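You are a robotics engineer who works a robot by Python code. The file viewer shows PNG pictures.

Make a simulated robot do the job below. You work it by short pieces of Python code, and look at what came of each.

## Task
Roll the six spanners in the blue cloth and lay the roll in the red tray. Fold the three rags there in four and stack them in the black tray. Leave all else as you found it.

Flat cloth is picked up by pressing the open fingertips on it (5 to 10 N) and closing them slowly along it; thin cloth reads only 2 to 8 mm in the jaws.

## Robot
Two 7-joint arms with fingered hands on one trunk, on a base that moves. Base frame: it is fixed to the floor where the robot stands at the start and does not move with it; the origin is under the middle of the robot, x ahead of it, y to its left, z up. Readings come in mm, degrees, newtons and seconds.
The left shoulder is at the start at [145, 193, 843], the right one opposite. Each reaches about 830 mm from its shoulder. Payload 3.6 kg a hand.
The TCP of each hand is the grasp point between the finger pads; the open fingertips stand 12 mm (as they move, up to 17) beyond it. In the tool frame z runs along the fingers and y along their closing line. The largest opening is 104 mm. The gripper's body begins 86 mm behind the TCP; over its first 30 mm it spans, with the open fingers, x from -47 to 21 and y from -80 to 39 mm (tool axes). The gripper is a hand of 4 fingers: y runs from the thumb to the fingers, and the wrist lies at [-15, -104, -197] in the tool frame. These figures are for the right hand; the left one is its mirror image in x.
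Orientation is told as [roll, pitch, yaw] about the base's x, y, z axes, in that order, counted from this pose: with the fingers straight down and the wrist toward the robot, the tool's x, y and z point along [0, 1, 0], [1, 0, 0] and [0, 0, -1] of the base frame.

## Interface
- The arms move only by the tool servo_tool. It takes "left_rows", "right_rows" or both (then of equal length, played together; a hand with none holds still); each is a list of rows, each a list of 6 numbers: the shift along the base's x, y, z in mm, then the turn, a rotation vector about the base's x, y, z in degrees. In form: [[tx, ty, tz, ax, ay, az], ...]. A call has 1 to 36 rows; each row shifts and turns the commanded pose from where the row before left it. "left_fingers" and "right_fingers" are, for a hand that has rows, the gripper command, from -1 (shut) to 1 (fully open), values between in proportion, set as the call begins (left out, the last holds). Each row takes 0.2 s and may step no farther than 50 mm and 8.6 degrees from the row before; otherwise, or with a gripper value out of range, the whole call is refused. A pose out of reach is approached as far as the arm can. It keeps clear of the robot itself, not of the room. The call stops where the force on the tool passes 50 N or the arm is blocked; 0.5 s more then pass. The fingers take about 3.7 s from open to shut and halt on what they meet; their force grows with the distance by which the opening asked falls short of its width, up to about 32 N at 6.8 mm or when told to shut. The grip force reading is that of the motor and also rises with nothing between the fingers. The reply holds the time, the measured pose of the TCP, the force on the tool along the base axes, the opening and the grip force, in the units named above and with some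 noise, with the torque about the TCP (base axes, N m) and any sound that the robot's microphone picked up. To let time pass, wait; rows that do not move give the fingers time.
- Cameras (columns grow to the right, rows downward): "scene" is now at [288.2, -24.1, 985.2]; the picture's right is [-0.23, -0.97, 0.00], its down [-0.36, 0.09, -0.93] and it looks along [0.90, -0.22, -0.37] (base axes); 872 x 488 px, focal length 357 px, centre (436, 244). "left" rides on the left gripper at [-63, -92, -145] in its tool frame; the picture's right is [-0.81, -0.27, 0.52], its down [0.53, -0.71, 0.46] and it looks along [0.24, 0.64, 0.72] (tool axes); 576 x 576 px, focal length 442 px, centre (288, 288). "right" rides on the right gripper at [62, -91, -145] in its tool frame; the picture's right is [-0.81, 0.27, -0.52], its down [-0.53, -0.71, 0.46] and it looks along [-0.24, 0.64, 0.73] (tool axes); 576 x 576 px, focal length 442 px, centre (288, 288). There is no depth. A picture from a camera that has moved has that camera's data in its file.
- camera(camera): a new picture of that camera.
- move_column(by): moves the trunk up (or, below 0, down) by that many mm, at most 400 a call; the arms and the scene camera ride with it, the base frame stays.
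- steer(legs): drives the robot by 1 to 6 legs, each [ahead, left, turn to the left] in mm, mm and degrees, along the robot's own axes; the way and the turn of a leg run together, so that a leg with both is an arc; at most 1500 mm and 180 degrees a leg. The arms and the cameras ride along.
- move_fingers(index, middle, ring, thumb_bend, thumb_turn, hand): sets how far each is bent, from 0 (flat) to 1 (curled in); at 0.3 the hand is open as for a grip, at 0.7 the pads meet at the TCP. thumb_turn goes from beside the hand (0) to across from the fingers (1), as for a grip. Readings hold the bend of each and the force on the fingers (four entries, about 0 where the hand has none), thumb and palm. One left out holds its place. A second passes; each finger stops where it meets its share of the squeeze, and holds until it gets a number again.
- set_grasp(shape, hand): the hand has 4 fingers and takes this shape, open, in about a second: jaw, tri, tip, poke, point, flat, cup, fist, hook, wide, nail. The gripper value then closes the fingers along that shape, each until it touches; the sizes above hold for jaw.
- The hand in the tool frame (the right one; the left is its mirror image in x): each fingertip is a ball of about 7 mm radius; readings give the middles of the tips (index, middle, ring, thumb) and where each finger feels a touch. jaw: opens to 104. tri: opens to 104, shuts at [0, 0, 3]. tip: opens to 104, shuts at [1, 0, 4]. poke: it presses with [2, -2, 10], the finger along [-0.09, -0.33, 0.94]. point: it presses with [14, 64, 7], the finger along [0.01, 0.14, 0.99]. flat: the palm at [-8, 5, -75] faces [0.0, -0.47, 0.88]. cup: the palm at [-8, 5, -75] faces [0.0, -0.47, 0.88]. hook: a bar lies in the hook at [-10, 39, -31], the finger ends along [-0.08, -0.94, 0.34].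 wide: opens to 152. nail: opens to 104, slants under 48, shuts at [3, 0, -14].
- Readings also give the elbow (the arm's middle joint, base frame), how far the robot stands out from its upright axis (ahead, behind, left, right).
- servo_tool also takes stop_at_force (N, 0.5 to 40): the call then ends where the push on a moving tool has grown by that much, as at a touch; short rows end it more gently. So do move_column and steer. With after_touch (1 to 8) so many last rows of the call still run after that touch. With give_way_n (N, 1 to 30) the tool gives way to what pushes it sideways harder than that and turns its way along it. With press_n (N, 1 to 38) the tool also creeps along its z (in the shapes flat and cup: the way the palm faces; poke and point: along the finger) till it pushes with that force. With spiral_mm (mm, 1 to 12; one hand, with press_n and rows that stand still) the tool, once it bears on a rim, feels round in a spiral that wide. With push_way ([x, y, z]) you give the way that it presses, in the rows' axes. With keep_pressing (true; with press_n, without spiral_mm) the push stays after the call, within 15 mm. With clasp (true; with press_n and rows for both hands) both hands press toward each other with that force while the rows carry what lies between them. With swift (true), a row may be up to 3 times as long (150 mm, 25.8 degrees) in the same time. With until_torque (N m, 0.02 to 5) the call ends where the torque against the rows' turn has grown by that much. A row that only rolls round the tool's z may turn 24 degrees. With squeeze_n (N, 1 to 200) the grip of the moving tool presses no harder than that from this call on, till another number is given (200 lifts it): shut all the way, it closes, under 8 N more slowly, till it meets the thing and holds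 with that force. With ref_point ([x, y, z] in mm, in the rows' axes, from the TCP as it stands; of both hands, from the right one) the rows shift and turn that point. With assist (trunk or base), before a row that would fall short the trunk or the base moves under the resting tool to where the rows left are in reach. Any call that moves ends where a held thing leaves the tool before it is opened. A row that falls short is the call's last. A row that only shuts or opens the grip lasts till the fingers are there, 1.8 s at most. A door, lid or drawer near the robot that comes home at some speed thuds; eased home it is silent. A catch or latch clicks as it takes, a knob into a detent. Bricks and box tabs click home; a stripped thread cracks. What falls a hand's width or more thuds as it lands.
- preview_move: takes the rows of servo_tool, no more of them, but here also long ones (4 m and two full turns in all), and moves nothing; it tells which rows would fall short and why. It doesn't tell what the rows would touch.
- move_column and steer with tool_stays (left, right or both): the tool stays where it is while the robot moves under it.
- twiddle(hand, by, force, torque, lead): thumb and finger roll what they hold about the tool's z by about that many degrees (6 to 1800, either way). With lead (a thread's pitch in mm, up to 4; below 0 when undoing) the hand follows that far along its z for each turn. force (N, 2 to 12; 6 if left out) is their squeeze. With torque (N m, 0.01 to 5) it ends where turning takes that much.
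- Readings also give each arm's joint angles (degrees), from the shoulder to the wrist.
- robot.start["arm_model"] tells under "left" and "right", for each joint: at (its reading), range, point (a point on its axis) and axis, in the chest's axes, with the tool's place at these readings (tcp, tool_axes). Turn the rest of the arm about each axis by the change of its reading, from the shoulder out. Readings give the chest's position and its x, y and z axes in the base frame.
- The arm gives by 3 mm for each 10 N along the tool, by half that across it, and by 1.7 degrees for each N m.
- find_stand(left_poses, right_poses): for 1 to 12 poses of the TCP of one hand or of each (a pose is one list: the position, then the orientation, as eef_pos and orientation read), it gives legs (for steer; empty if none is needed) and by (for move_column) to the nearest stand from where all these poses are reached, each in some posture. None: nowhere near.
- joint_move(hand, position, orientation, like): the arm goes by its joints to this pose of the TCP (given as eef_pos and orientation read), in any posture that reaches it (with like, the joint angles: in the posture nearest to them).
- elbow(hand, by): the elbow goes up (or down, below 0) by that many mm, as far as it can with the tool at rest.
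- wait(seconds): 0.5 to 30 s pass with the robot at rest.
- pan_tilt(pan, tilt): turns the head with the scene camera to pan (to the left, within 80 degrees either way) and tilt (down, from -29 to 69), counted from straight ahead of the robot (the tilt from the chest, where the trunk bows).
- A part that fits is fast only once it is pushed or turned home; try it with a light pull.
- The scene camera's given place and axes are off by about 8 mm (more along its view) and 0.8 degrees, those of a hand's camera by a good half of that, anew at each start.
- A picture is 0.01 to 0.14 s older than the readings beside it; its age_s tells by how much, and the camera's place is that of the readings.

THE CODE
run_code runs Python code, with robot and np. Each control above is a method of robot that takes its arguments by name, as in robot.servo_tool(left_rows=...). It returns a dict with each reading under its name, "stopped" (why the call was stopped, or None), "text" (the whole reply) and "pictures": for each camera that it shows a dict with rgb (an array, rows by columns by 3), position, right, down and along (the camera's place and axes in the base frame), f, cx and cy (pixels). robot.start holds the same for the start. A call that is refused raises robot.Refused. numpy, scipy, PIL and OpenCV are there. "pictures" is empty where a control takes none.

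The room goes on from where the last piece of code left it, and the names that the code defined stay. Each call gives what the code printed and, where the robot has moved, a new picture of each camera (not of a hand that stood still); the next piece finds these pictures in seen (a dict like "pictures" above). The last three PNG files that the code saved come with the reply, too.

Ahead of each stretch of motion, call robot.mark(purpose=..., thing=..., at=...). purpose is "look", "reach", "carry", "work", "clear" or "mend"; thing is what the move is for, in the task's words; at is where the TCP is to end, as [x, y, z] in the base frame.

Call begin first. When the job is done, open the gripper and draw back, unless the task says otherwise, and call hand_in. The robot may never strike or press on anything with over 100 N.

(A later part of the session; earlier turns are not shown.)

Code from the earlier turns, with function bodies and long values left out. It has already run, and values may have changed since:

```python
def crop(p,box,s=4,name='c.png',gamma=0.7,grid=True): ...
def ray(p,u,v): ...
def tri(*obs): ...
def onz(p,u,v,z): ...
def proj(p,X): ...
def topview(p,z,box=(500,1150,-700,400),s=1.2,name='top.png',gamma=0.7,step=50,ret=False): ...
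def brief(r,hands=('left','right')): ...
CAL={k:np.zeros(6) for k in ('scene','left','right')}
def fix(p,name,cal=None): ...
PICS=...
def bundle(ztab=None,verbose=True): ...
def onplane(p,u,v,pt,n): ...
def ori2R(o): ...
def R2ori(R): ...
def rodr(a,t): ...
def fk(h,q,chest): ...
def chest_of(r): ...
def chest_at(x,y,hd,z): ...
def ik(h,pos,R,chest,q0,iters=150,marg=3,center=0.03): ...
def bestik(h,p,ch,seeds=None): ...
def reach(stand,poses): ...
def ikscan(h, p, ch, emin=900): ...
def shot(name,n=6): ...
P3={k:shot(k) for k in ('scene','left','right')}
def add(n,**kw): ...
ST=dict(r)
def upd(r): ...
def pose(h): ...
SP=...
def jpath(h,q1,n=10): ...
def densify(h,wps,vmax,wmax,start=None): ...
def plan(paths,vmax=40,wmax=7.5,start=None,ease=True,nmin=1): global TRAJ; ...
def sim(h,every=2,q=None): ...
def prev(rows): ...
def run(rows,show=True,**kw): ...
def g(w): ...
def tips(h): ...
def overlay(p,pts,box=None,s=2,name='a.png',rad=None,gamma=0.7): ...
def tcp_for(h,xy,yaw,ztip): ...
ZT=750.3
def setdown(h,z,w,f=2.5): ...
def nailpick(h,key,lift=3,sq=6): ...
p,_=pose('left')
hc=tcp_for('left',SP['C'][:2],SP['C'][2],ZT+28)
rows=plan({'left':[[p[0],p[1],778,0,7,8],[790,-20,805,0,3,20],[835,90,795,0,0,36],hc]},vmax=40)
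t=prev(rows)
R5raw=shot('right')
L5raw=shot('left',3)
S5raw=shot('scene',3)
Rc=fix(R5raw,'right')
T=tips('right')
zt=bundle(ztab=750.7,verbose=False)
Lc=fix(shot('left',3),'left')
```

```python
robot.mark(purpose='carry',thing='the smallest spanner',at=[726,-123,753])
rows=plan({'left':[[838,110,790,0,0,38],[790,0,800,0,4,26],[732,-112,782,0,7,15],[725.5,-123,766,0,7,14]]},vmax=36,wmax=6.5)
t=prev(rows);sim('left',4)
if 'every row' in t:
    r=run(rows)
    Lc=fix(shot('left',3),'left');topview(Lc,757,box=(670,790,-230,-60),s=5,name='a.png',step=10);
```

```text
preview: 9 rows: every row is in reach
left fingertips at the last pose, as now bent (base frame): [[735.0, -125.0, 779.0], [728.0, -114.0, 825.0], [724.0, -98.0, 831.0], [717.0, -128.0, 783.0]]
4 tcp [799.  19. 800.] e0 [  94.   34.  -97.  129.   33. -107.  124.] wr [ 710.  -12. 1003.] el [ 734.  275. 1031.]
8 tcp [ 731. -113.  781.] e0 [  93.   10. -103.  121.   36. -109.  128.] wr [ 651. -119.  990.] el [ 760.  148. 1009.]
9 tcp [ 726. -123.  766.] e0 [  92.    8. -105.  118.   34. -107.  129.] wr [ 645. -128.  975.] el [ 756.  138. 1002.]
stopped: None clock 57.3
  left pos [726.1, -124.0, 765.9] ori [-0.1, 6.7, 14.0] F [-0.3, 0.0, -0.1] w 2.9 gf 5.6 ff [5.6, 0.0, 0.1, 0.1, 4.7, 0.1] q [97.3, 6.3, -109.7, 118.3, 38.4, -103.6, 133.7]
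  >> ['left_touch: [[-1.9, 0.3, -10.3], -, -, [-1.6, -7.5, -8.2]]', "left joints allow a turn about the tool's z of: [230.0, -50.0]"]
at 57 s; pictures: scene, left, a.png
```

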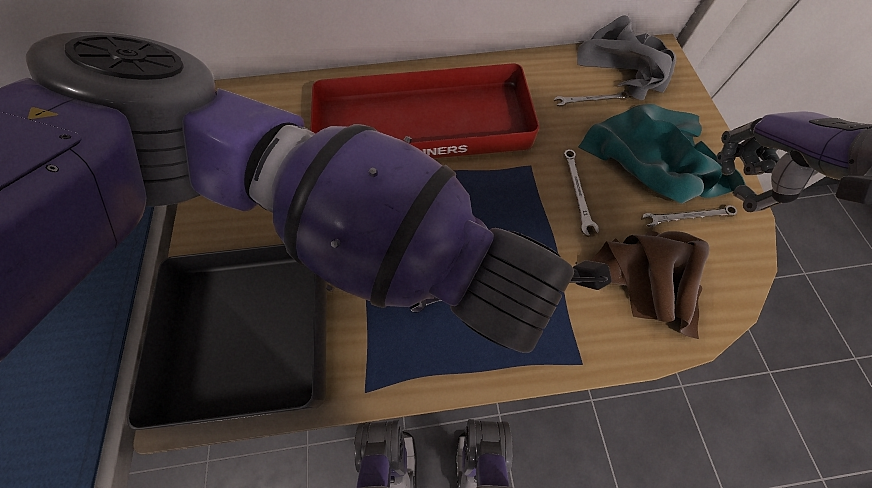

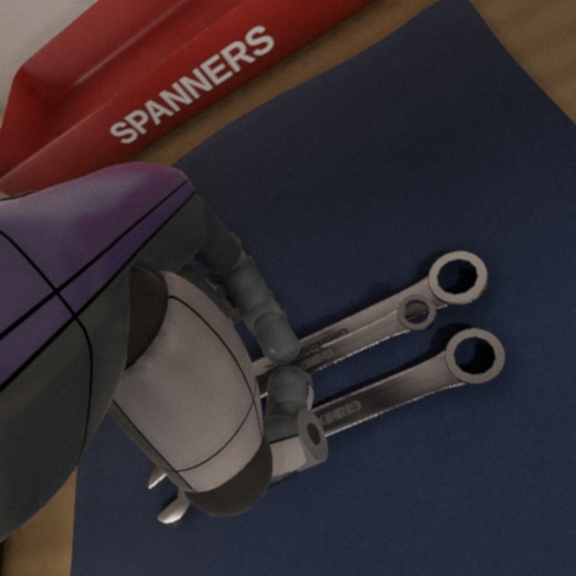

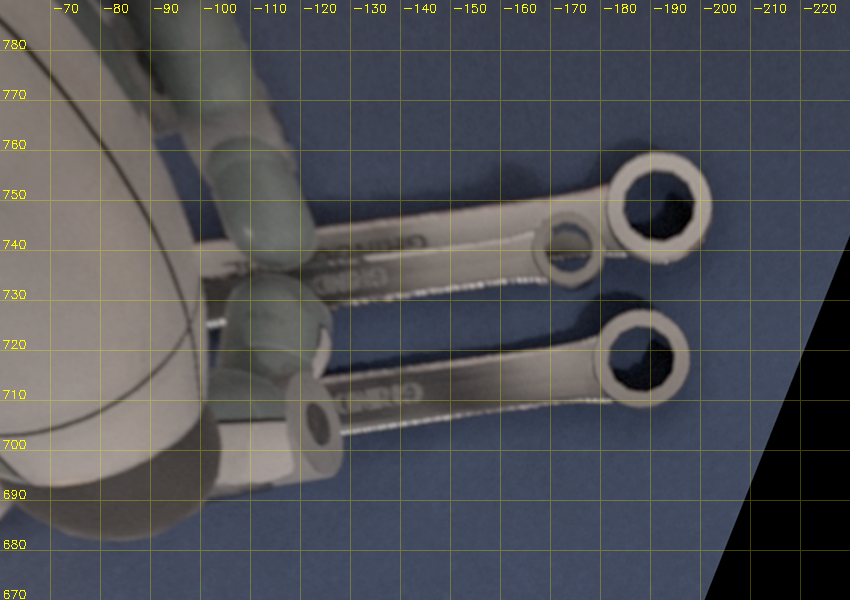

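```python
r=setdown('left',752,14)
p,_=pose('left')
SP['E']=(801.8,-459.5,3,9)
he=tcp_for('right',SP['E'][:2],SP['E'][2],ZT+16)
robot.mark(purpose='reach',thing='the spanner between the rags',at=[802,-461,760])
rows=plan({'left':[[p[0],p[1],780,0,7,14],[760,0,850,0,3,5],[780,130,890,0,0,0]],'right':[[802,-461,822,0,0,3],[802,-461,795,0,0,3],he]},vmax=42)
t=prev(rows)
if 'every row' in t: r=run(rows,right_fingers=g(18))
```

```text
stopped: None clock 58.3
  left pos [726.3, -122.9, 752.5] ori [-0.2, 6.7, 13.9] F [-0.5, 0.5, 0.2] w 1.7 gf 5.9 ff [7.7, 0.0, 0.0, 0.0, 5.1, 0.1] q [96.1, 6.5, -111.0, 116.9, 36.6, -102.2, 133.5]
  >> ['left_touch: [[-1.6, 1.9, -9.1], -, -, [-3.3, -7.5, -7.8]]', "left joints allow a turn about the tool's z of: [230.0, -50.0]"]
stopped: None clock 59.6
  left pos [726.3, -122.8, 752.7] ori [-0.2, 6.7, 13.9] F [-0.5, 0.5, 0.6] w 13.7 gf 0.1 ff [0.3, 0.1, 0.0, 0.0, 0.0, 0.0] q [96.1, 6.5, -111.0, 116.9, 36.6, -102.2, 133.5]
  >> ['left_mean force: [-0.5, 0.44, 0.55]', 'left_touch: [[-6.9, 15.8, -6.1], -, -, -]', 'right_mean force: [0.04, -0.01, -0.16]', "left joints allow a turn about the tool's z of: [230.0, -50.0]"]
preview: 9 rows: left hand would fall short: row 6, 7, 8, 9 (row 6: joint 4 at its end (1 is at the shoulder); short by 30.0 mm and 1.0 degrees; the last pose is in reach with the trunk moved by 100.0 mm; with assist the robot looks for a place from which the rows are in reach)
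left fingertips at the last pose, as now bent (base frame): [[795.0, 126.0, 903.0], [777.0, 138.0, 939.0], [773.0, 154.0, 946.0], [765.0, 126.0, 905.0]]
right fingertips at the last pose, as now bent (base frame): [[820.0, -458.0, 772.0], [799.0, -471.0, 806.0], [797.0, -487.0, 814.0], [785.0, -461.0, 774.0]]
at 60 s; pictures: scene, left
```

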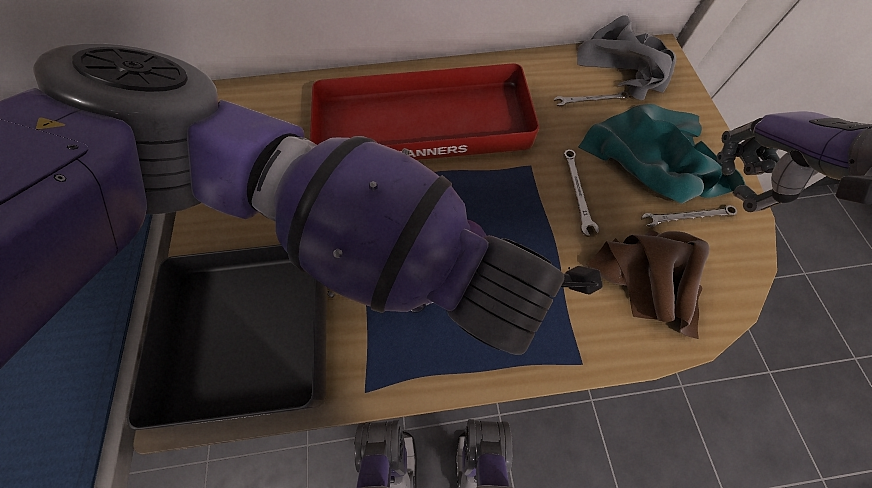

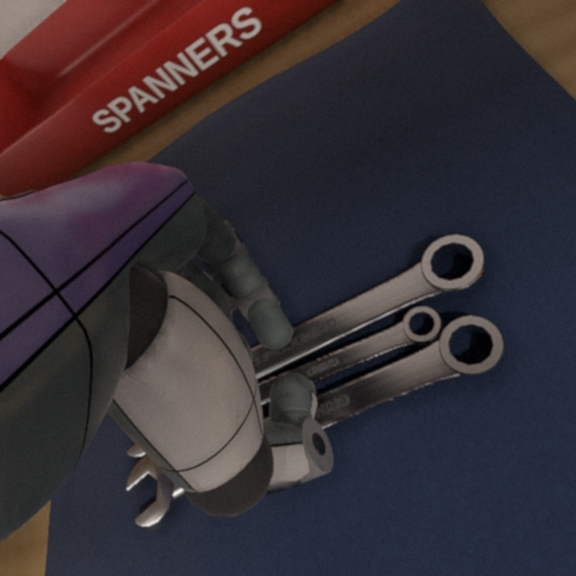

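```python
rows=plan({'left':[[p[0]+2,p[1],782,0,7,14],[795,10,825,0,3,5],[840,140,835,0,0,0]],'right':[[802,-461,822,0,0,3],[802,-461,795,0,0,3],he]},vmax=42)
t=prev(rows)
if 'every row' in t: r=run(rows,right_fingers=g(18))
Rc=fix(shot('right',3),'right');topview(Rc,754.5,box=(740,880,-540,-370),s=4,name='b.png',step=10);
topview(fix(shot('scene',3),'scene'),756,box=(670,790,-230,-10),s=5,name='c.png',step=10);
```

```text
preview: 10 rows: every row is in reach
left fingertips at the last pose, as now bent (base frame): [[855.0, 137.0, 848.0], [837.0, 148.0, 884.0], [833.0, 164.0, 891.0], [825.0, 137.0, 850.0]]
right fingertips at the last pose, as now bent (base frame): [[820.0, -458.0, 772.0], [799.0, -471.0, 806.0], [797.0, -487.0, 814.0], [785.0, -461.0, 774.0]]
stopped: None clock 62.1
  left pos [840.0, 140.0, 834.9] ori [0.1, 0.3, 0.4] F [-0.4, 0.2, 0.1] w 14.9 gf 0.0 ff [0.0, 0.0, 0.1, 0.0, 0.0, 0.0] q [119.7, 67.2, -118.6, 135.5, 29.7, -65.8, 90.5]
  right pos [802.5, -461.6, 758.4] ori [0.1, -0.3, 3.1] F [-0.3, -0.1, -0.1] w 18.3 gf 0.1 ff [0.1, 0.0, 0.0, 0.1, 0.0, 0.1] q [68.0, 87.7, -76.7, 111.5, 37.6, -24.7, 50.7]
  >> ["left joints allow a turn about the tool's z of: [50.0, -90.0]", "right joints allow a turn about the tool's z of: [150.0, 0.0]"]
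at 62 s; pictures: scene, right, left, b.png, c.png
```

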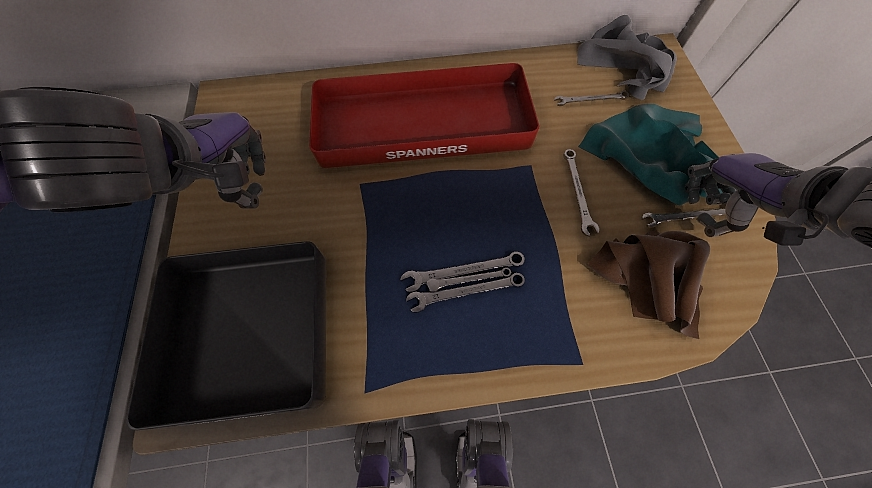

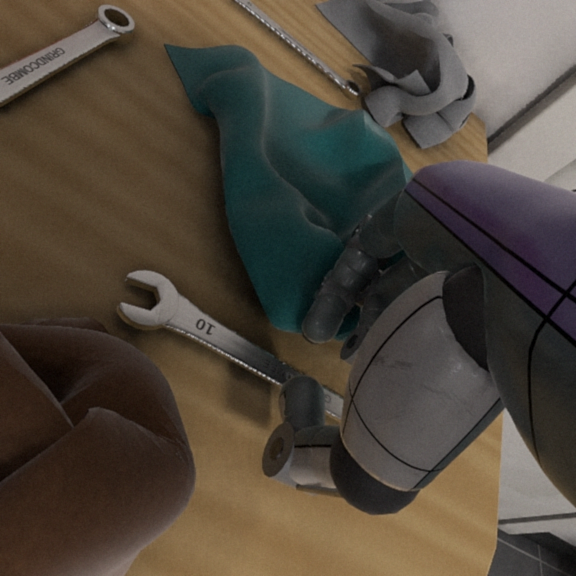

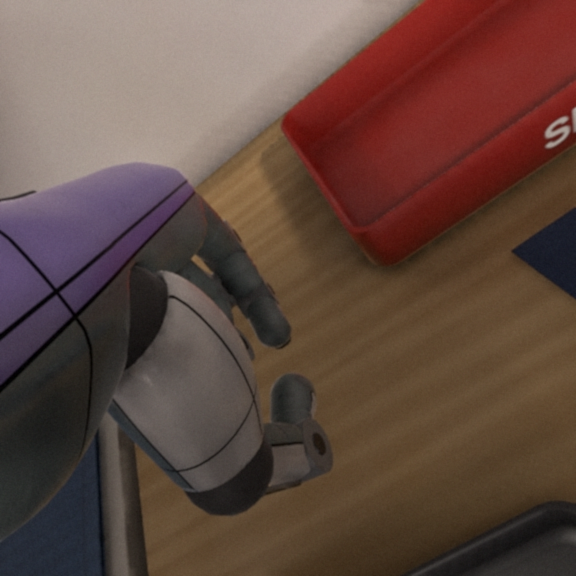

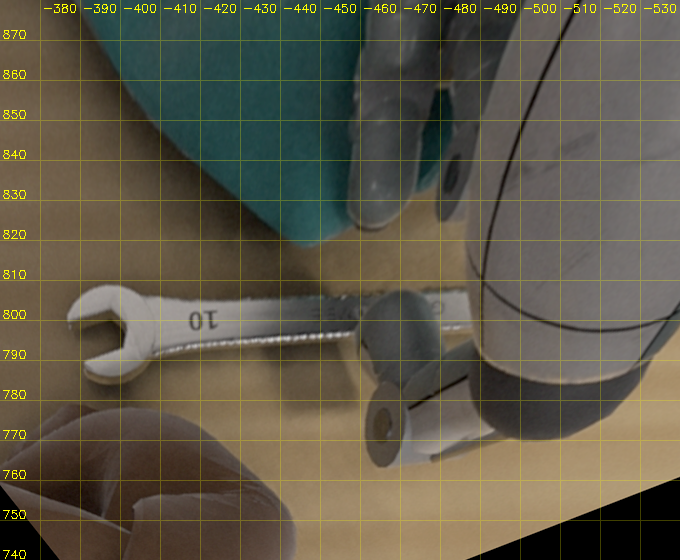

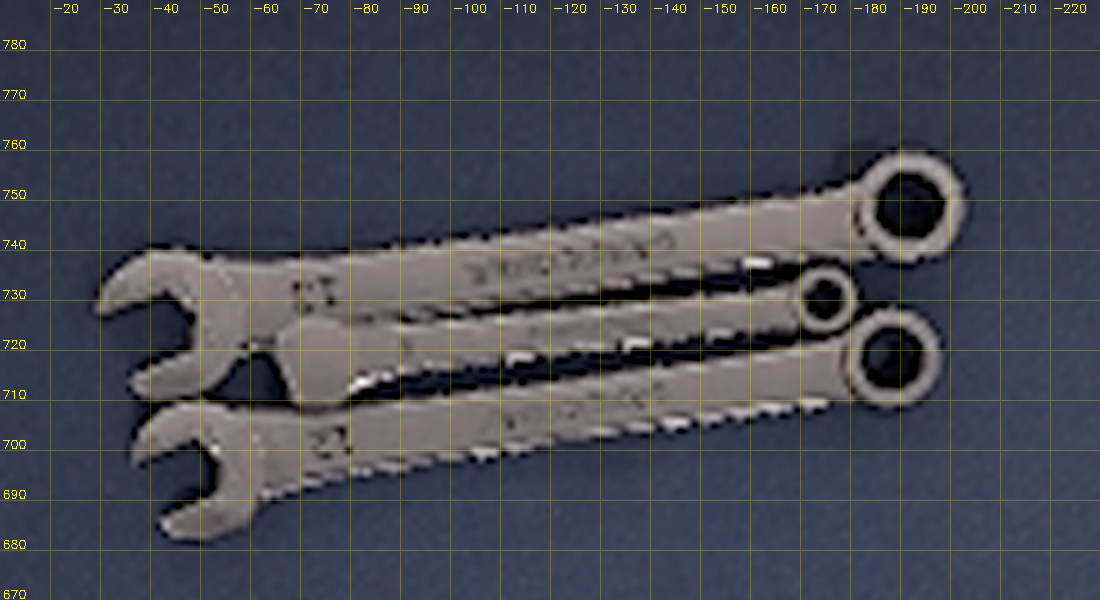

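```python
SP['E']=(800.2,-460,3,9)
r=nailpick('right','E')
Rc=fix(shot('right',3),'right');topview(Rc,777,box=(740,880,-550,-370),s=4,name='b.png',step=10);
```

```text
stopped: None clock 63.2
  right pos [801.1, -463.6, 746.7] ori [-0.2, -0.1, 2.8] F [-0.1, 0.3, 0.9] w 18.3 gf 0.0 ff [0.1, 0.0, 0.1, 0.1, 0.0, 0.1] q [66.8, 86.5, -77.0, 110.0, 34.9, -24.1, 52.9]
  >> ["right joints allow a turn about the tool's z of: [150.0, 0.0]"]
stopped: None clock 64.3
  right pos [800.9, -463.6, 744.8] ori [-0.2, -0.1, 2.8] F [-0.6, 0.3, 1.4] w 18.3 gf 0.0 ff [0.0, 0.0, 0.0, 0.1, 0.1, 0.0] q [66.6, 86.3, -77.0, 109.8, 34.3, -24.0, 53.3]
  >> ['left_mean force: [-0.53, 0.36, 0.0]', 'right_mean force: [-0.28, 0.33, 1.23]', "right joints allow a turn about the tool's z of: [150.0, 0.0]"]
[2.9, 16.5, -13.9] [2.4, -16.7, -14.8]
stopped: None clock 66.7
  right pos [800.8, -463.7, 743.9] ori [-0.2, -0.2, 2.8] F [-0.2, -0.4, 4.6] w 6.5 gf 6.0 ff [6.3, 0.1, 0.0, 0.1, 6.5, 0.0] q [66.5, 86.2, -77.0, 109.6, 34.1, -23.9, 53.4]
  >> ['left_mean force: [-0.54, 0.34, 0.02]', 'right_mean force: [0.42, -0.43, 3.2]', 'right_touch: [[-0.2, 3.5, -7.7], -, -, [-1.1, -6.8, -8.2]]', "right joints allow a turn about the tool's z of: [150.0, 0.0]"]
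[3.8, 9.1, -13.7] [2.9, -13.1, -15.6]
stopped: None clock 67.7
  right pos [800.5, -463.6, 766.6] ori [-0.2, 0.0, 2.8] F [-0.1, -0.1, -0.5] w 5.9 gf 5.9 ff [4.5, 0.1, 0.0, 0.0, 4.4, 0.1] q [67.9, 88.8, -75.6, 112.6, 39.5, -25.7, 49.4]
  >> ['right_touch: [[0.3, 4.1, -8.0], -, -, [-1.2, -6.2, -8.4]]', "right joints allow a turn about the tool's z of: [150.0, 0.0]"]
[3.8, 9.1, -13.7] [2.8, -12.4, -14.9]
at 68 s; pictures: scene, right, b.png
```

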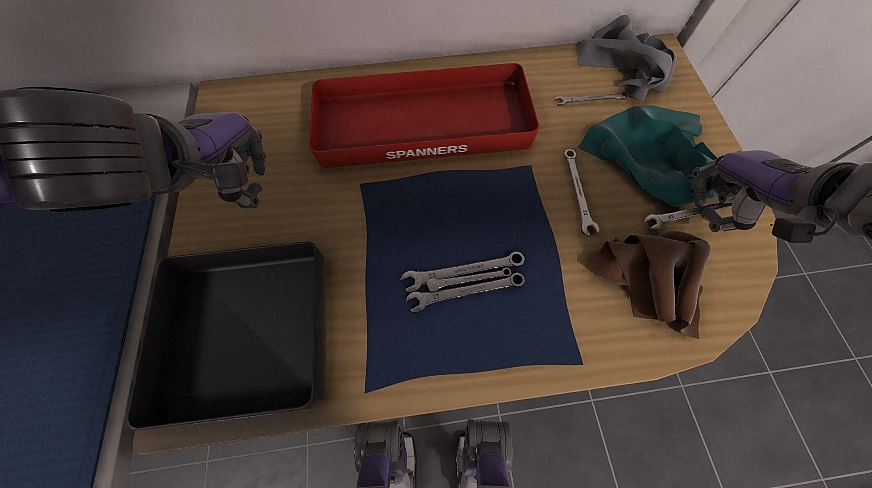

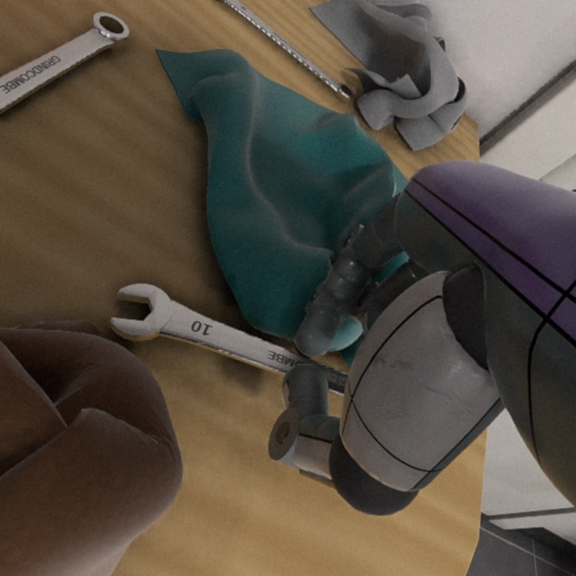

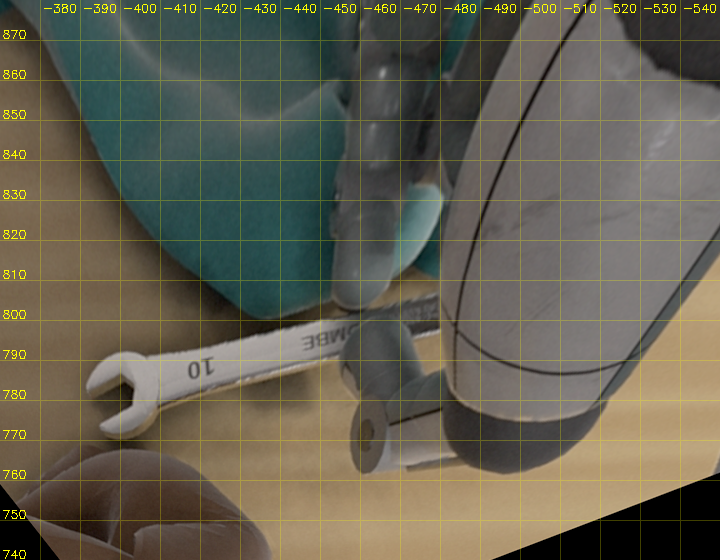

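```python
robot.mark(purpose='carry',thing='the fourth spanner',at=[715,-123,755])
rows=plan({'right':[[805,-455,805,0,0,3],[815,-360,818,0,4,3],[770,-220,795,0,10,2],[718,-128,778,0,12,2],[714,-123,767,0,12,2]]},vmax=36,wmax=6.5)
t=prev(rows);sim('right',3)
if 'every row' in t:
    r=run(rows)
    Rc=fix(shot('right',3),'right');topview(Rc,777,box=(650,790,-190,-10),s=5,name='a.png',step=10);
```

```text
preview: 12 rows: every row is in reach
right fingertips at the last pose, as now bent (base frame): [[726.0, -118.0, 779.0], [725.0, -131.0, 825.0], [725.0, -148.0, 832.0], [706.0, -120.0, 784.0]]
3 tcp [ 812. -410.  815.] e0 [ 72.  87. -69. 122.  46. -42.  48.] wr [ 716. -430. 1016.] el [ 482. -560. 1127.]
6 tcp [ 802. -296.  811.] e0 [ 74.  71. -69. 132.  38. -67.  61.] wr [ 722. -315. 1019.] el [ 545. -538. 1066.]
9 tcp [ 757. -194.  792.] e0 [ 72.  52. -74. 137.  29. -87.  74.] wr [ 691. -211. 1005.] el [ 600. -485. 1000.]
12 tcp [ 714. -123.  767.] e0 [ 70.  38. -83. 136.  20. -97.  83.] wr [ 653. -140.  982.] el [ 626. -427.  954.]
stopped: None clock 70.5
  right pos [713.8, -122.3, 766.8] ori [0.0, 12.1, 1.9] F [-0.2, -0.2, 0.1] w 5.7 gf 5.4 ff [5.0, 0.1, 0.1, 0.0, 4.7, 0.1] q [69.1, 37.8, -82.0, 136.1, 20.1, -97.7, 82.4]
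  >> ['right_touch: [[1.3, 3.0, -7.9], -, -, [-1.4, -7.3, -8.5]]', "right joints allow a turn about the tool's z of: [20.0, -260.0]"]
at 71 s; pictures: scene, right, a.png
```

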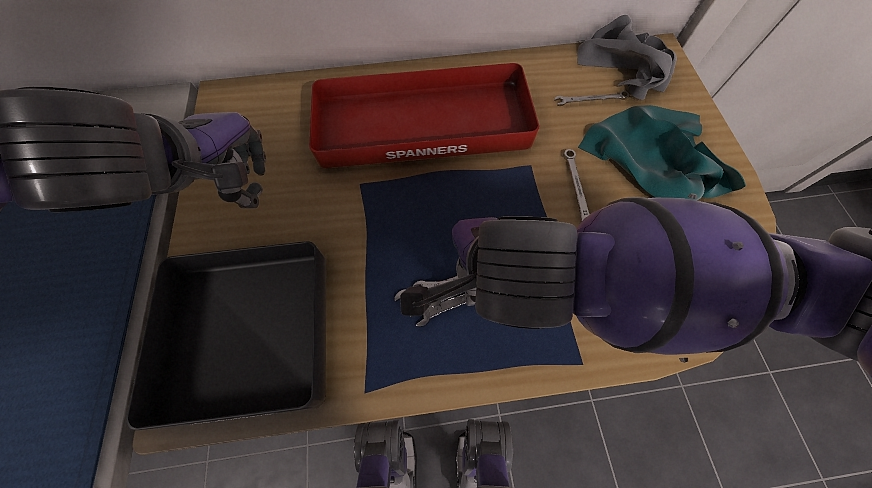

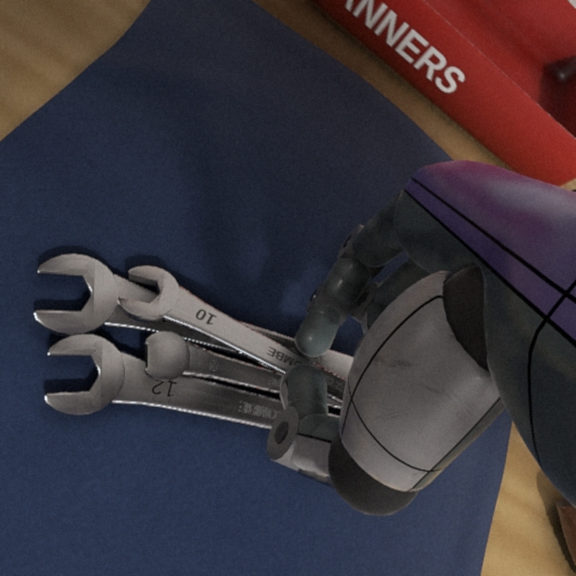

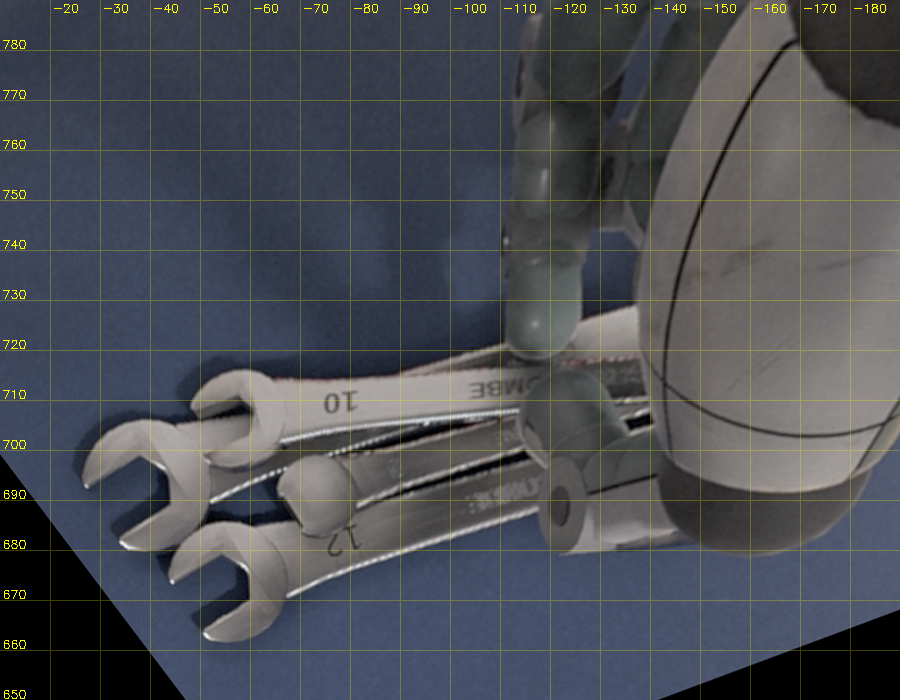

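```python
Rraw=shot('right',4);Rc=fix(Rraw,'right');topview(Rc,757,box=(620,920,-200,40),s=4,name='a.png',step=10,gamma=0.6);
Sc=fix(shot('scene',4),'scene');topview(Sc,757,box=(570,920,-280,50),s=3,name='b.png',step=20,gamma=0.6);
print(robot.camera(camera='scene').get('clock'))
```

```text
None
at 71 s; pictures: a.png, b.png
```

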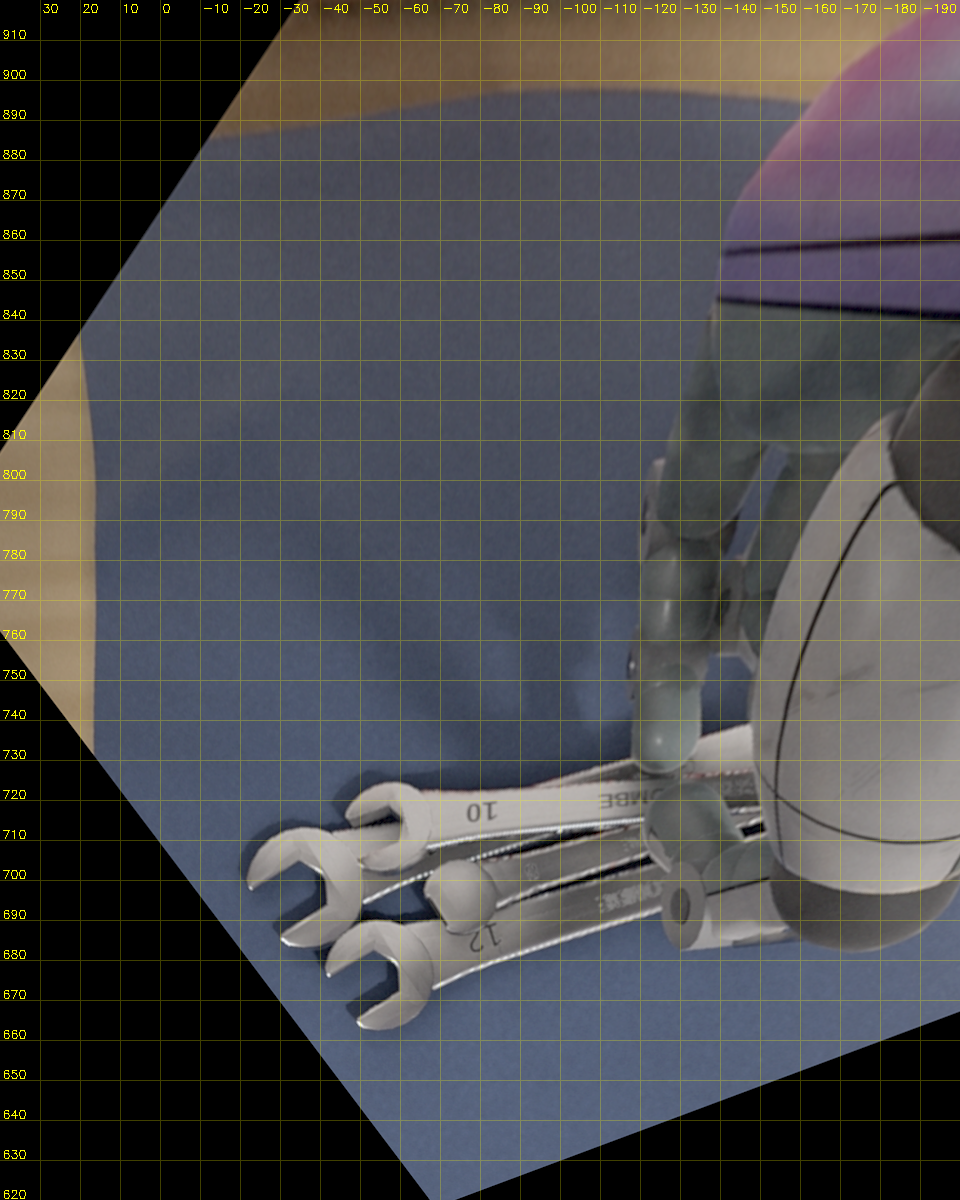

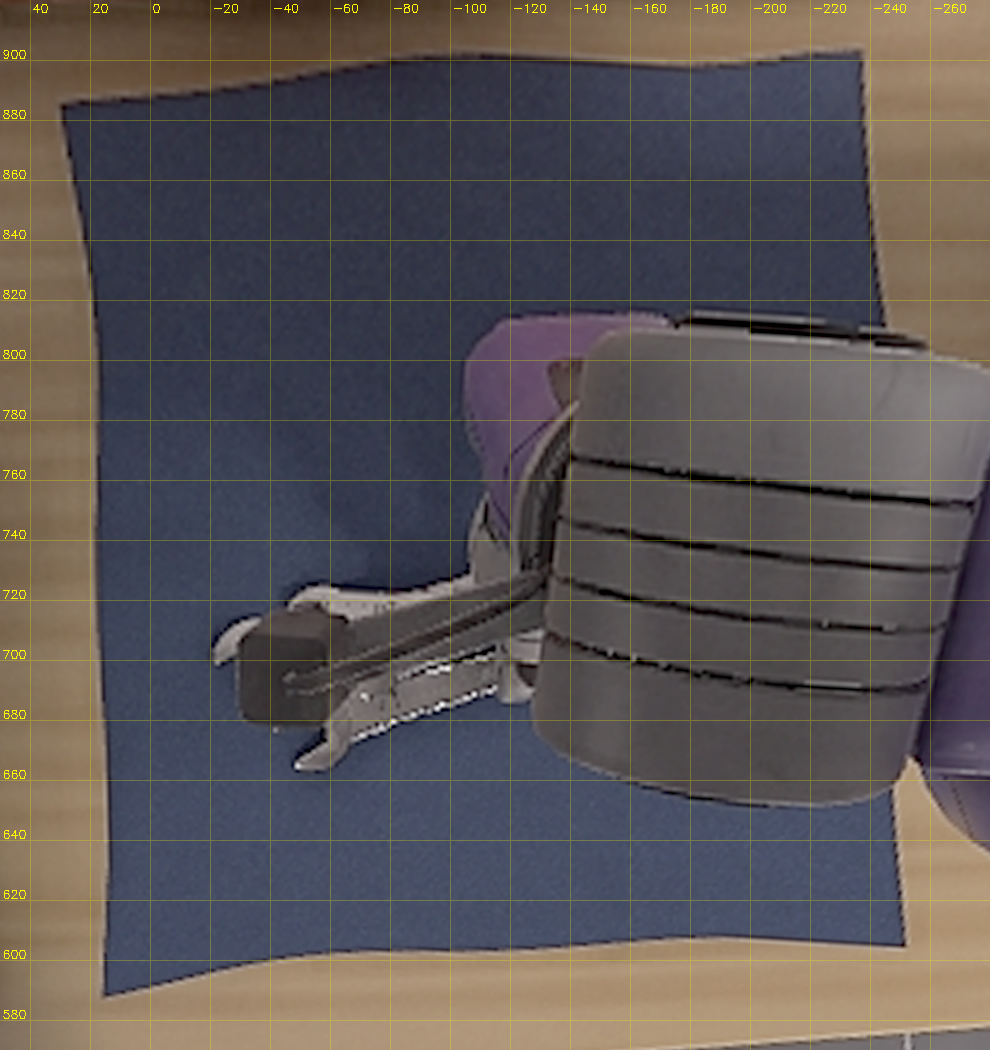

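```python
robot.mark(purpose='carry',thing='the fourth spanner',at=[719,-123,755])
rows=plan({'right':[[719,-123,762,0,12,13]]},vmax=10,wmax=5)
t=prev(rows)
if 'every row' in t:
    r=run(rows)
    r=setdown('right',754,17,f=2)
```

```text
preview: 3 rows: every row is in reach
right fingertips at the last pose, as now bent (base frame): [[730.0, -117.0, 774.0], [731.0, -130.0, 820.0], [735.0, -146.0, 827.0], [709.0, -123.0, 779.0]]
stopped: None clock 71.5
  right pos [719.4, -123.2, 761.9] ori [0.0, 12.1, 12.9] F [-0.2, 0.0, -0.2] w 5.9 gf 5.7 ff [5.0, 0.0, 0.1, 0.0, 4.7, 0.0] q [71.0, 40.4, -83.1, 134.9, 22.6, -89.4, 72.3]
  >> ['right_touch: [[1.8, 4.6, -7.4], -, -, [-0.7, -7.1, -8.1]]', "right joints allow a turn about the tool's z of: [30.0, -250.0]"]
stopped: None clock 72.3
  right pos [719.7, -123.4, 753.9] ori [0.0, 12.1, 12.8] F [-0.2, 0.2, 0.9] w 5.9 gf 6.0 ff [5.2, 0.0, 0.1, 0.1, 5.3, 0.0] q [70.3, 40.5, -83.5, 133.8, 21.5, -88.2, 72.1]
  >> ['right_touch: [[0.4, 4.3, -7.8], -, -, [-0.7, -7.1, -8.0]]', "right joints allow a turn about the tool's z of: [30.0, -250.0]"]
stopped: None clock 73.6
  right pos [719.5, -123.4, 754.0] ori [0.0, 12.1, 12.8] F [-0.3, 0.1, 0.3] w 16.6 gf 0.1 ff [0.0, 0.0, 0.0, 0.1, 0.0, 0.1] q [70.3, 40.5, -83.5, 133.9, 21.5, -88.2, 72.1]
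  >> ['left_mean force: [-0.37, 0.29, 0.12]', 'right_mean force: [-0.24, 0.14, 0.28]', "right joints allow a turn about the tool's z of: [30.0, -250.0]"]
at 74 s; pictures: scene, right
```

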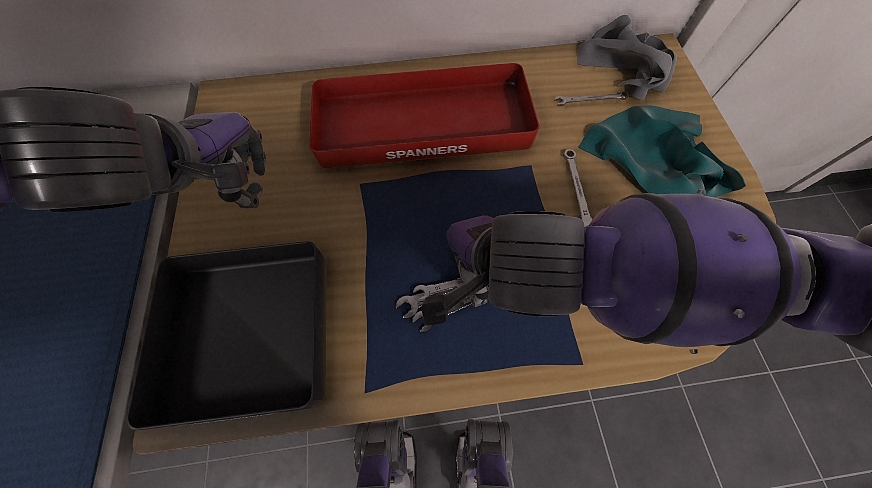

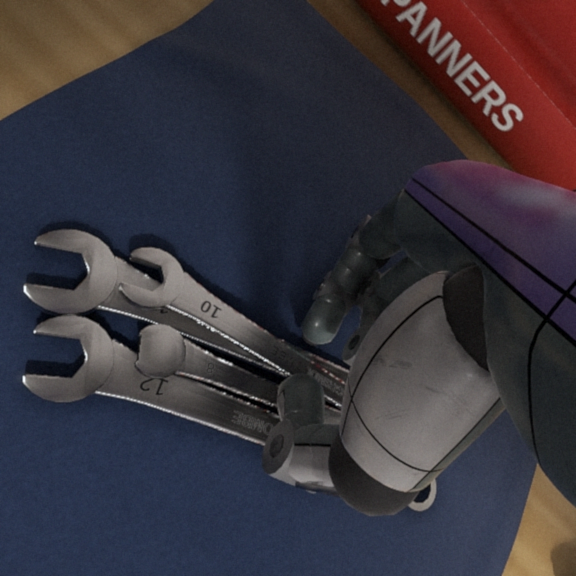

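```python
SP['D']=(856,-304.0,90,10)
robot.mark(purpose='reach',thing='the fifth spanner',at=[858,-304,770])
p,_=pose('right');hd=tcp_for('right',SP['D'][:2],SP['D'][2],ZT+24)
rows=plan({'right':[[p[0],p[1],782,0,12,15],[800,-220,810,0,5,55],[852,-298,790,0,0,86],hd]},vmax=40)
t=prev(rows);sim('right',3)
if 'every row' in t: r=run(rows,right_fingers=g(21))
topview(fix(shot('right',3),'right'),755,box=(760,950,-350,-250),s=5,name='b.png',step=10);
topview(fix(shot('scene',3),'scene'),758,box=(640,790,-230,-0),s=5,name='c.png',step=10);
```

```text
preview: 11 rows: every row is in reach
right fingertips at the last pose, as now bent (base frame): [[856.0, -288.0, 781.0], [868.0, -308.0, 816.0], [884.0, -311.0, 824.0], [856.0, -320.0, 783.0]]
3 tcp [ 739. -145.  800.] e0 [ 79.  50. -81. 138.  34. -76.  54.] wr [ 686. -195. 1011.] el [ 622. -478. 1011.]
6 tcp [ 799. -218.  810.] e0 [ 87.  64. -80. 124.  65. -50.   5.] wr [ 760. -297. 1016.] el [ 588. -523. 1068.]
9 tcp [ 840. -283.  799.] e0 [ 87.  63. -76. 101. 103. -54. -56.] wr [ 835. -384.  998.] el [ 591. -522. 1069.]
11 tcp [ 859. -304.  767.] e0 [ 84.  57. -73.  85. 110. -63. -78.] wr [ 874. -409.  964.] el [ 613. -502. 1046.]
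stopped: None clock 76.3
  right pos [859.0, -303.4, 767.8] ori [0.1, -0.4, 90.2] F [0.0, 0.1, -0.1] w 20.8 gf 0.1 ff [0.0, 0.1, 0.0, 0.0, 0.1, 0.1] q [86.8, 56.9, -77.3, 85.2, 112.0, -61.9, -79.5]
  >> ["right joints allow a turn about the tool's z of: [40.0, -120.0]"]
at 76 s; pictures: scene, right, b.png, c.png
```

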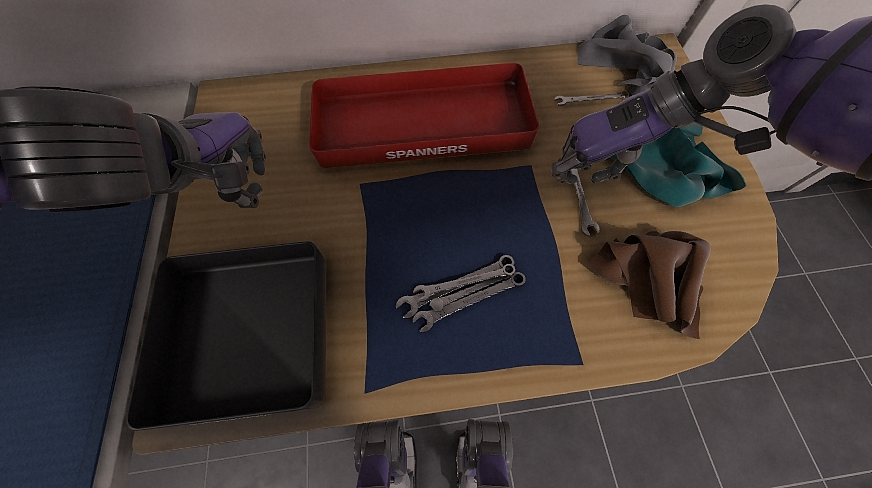

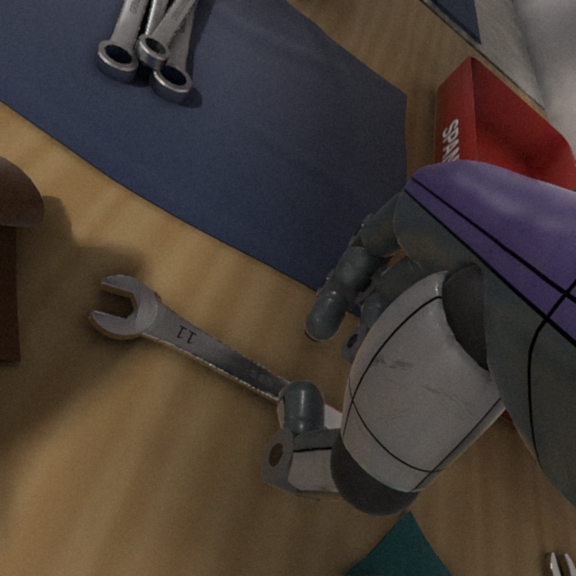

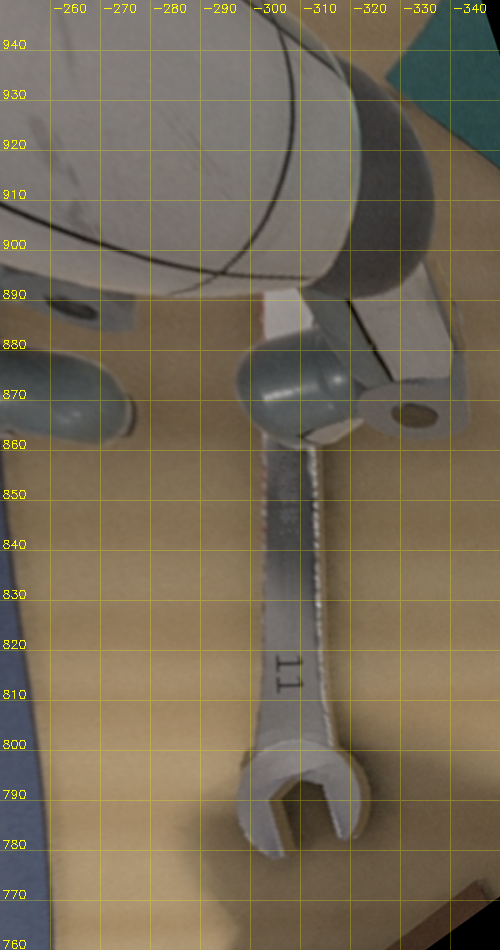

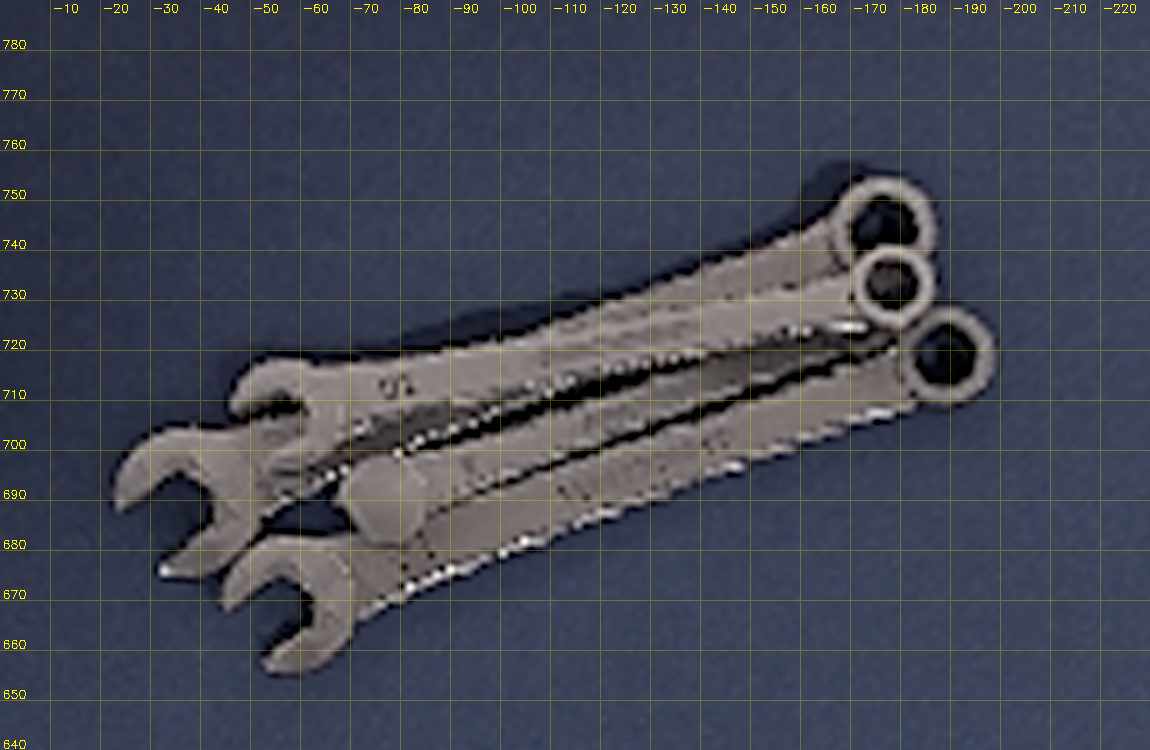

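```python
SP['D']=(854,-306,90,10)
r=nailpick('right','D',sq=9)
Rc=fix(shot('right',3),'right');topview(Rc,778,box=(760,950,-350,-250),s=5,name='b.png',step=10);
```

```text
stopped: None clock 77.6
  right pos [856.2, -305.9, 745.6] ori [-0.3, 0.3, 90.2] F [-0.1, 0.0, 0.0] w 20.8 gf 0.0 ff [0.1, 0.0, 0.0, 0.1, 0.0, 0.0] q [84.5, 56.1, -77.5, 83.8, 110.9, -59.9, -81.3]
  >> ["right joints allow a turn about the tool's z of: [40.0, -120.0]"]
stopped: None clock 78.7
  right pos [856.3, -305.4, 742.6] ori [-0.4, 0.2, 90.1] F [-0.3, 0.6, 2.6] w 21.2 gf 0.1 ff [2.4, 0.0, 0.1, 0.0, 0.1, 0.0] q [84.1, 55.8, -77.4, 83.3, 110.9, -59.7, -81.7]
  >> ['left_mean force: [-0.35, 0.19, 0.16]', 'right_mean force: [-0.16, 0.36, 0.97]', 'right_touch: [[6.1, 13.6, -7.0], -, -, -]', "right joints allow a turn about the tool's z of: [40.0, -120.0]"]
[2.9, 17.3, -14.0] [1.7, -19.3, -15.5]
stopped: None clock 80.5
  right pos [856.1, -305.3, 743.0] ori [-0.4, 0.3, 90.1] F [-0.6, 0.2, 3.6] w 6.7 gf 4.6 ff [6.9, 0.0, 0.0, 0.0, 5.1, 0.0] q [84.2, 55.8, -77.4, 83.4, 110.8, -59.8, -81.5]
  >> ['left_mean force: [-0.33, 0.22, 0.21]', 'right_mean force: [-0.19, 0.53, 2.94]', 'right_touch: [[2.7, 6.5, -10.3], -, -, [2.4, -8.4, -10.9]]', "right joints allow a turn about the tool's z of: [40.0, -120.0]"]
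[4.0, 9.3, -14.6] [1.1, -12.7, -15.9]
stopped: None clock 81.6
  right pos [855.8, -305.5, 766.3] ori [-0.4, 0.4, 90.1] F [-0.3, 0.2, -0.6] w 4.2 gf 8.9 ff [8.8, 0.0, 0.0, 0.0, 8.9, 0.0] q [85.8, 57.6, -76.4, 86.7, 110.4, -61.4, -78.7]
  >> ['right_touch: [[3.1, 3.0, -12.1], -, -, [2.2, -7.6, -6.9]]', "right joints allow a turn about the tool's z of: [210.0, -120.0]"]
[4.4, 7.0, -14.3] [3.4, -13.5, -14.2]
at 82 s; pictures: scene, right, b.png
```

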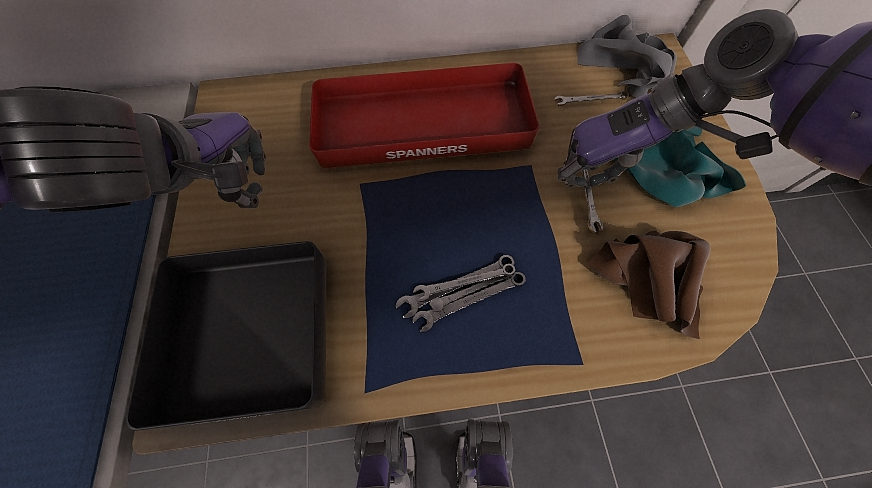

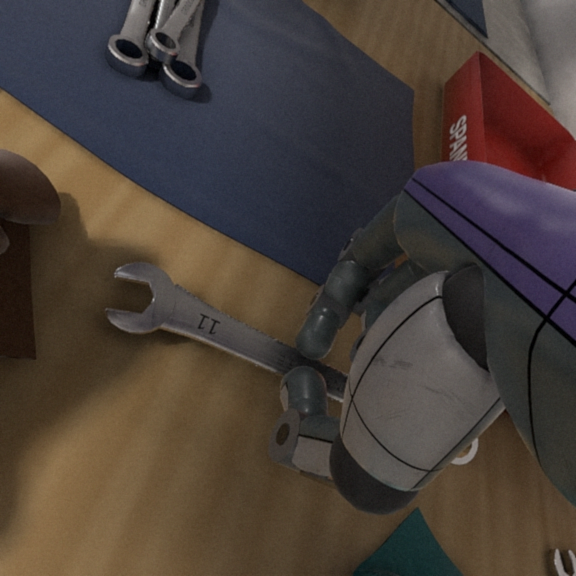

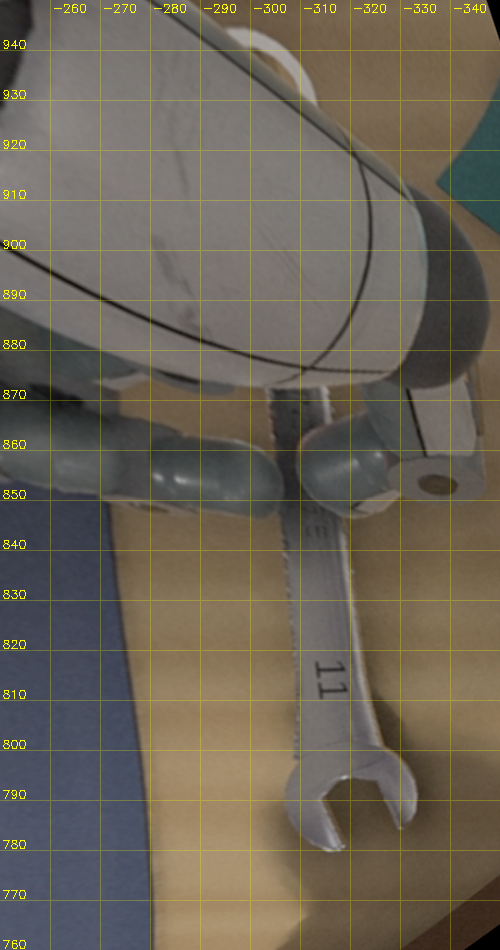

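```python
robot.mark(purpose='carry',thing='the fifth spanner',at=[701,-125,755])
rows=plan({'right':[[845,-290,800,0,0,85],[780,-205,812,0,6,52],[708,-130,803,0,13,21],[701,-125,772,0,13,18]]},vmax=32,wmax=6.5)
t=prev(rows);sim('right',4)
if 'every row' in t:
    r=run(rows)
```

```text
preview: 13 rows: every row is in reach
right fingertips at the last pose, as now bent (base frame): [[710.0, -118.0, 785.0], [714.0, -131.0, 828.0], [718.0, -146.0, 835.0], [691.0, -125.0, 788.0]]
4 tcp [ 817. -252.  809.] e0 [ 86.  65. -77. 113.  89. -50. -33.] wr [ 800. -347. 1011.] el [ 582. -527. 1071.]
8 tcp [ 760. -183.  812.] e0 [ 80.  59. -77. 135.  48. -63.  30.] wr [ 716. -247. 1021.] el [ 595. -510. 1041.]
12 tcp [ 704. -127.  792.] e0 [ 74.  42. -82. 141.  28. -91.  68.] wr [ 655. -160. 1007.] el [ 629. -447.  976.]
13 tcp [ 701. -125.  772.] e0 [ 72.  42. -84. 139.  24. -90.  69.] wr [ 651. -157.  988.] el [ 623. -444.  967.]
stopped: None clock 84.7
  right pos [700.8, -125.0, 771.6] ori [0.2, 12.9, 18.1] F [-0.4, 0.3, -0.3] w 3.4 gf 9.2 ff [8.8, 0.0, 0.1, 0.1, 9.1, 0.0] q [74.2, 42.3, -86.5, 138.7, 24.7, -88.3, 71.1]
  >> ['right_touch: [[2.4, 1.7, -12.3], -, -, [1.7, -8.1, -6.9]]', "right joints allow a turn about the tool's z of: [30.0, -250.0]"]
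at 85 s; pictures: scene, right
```

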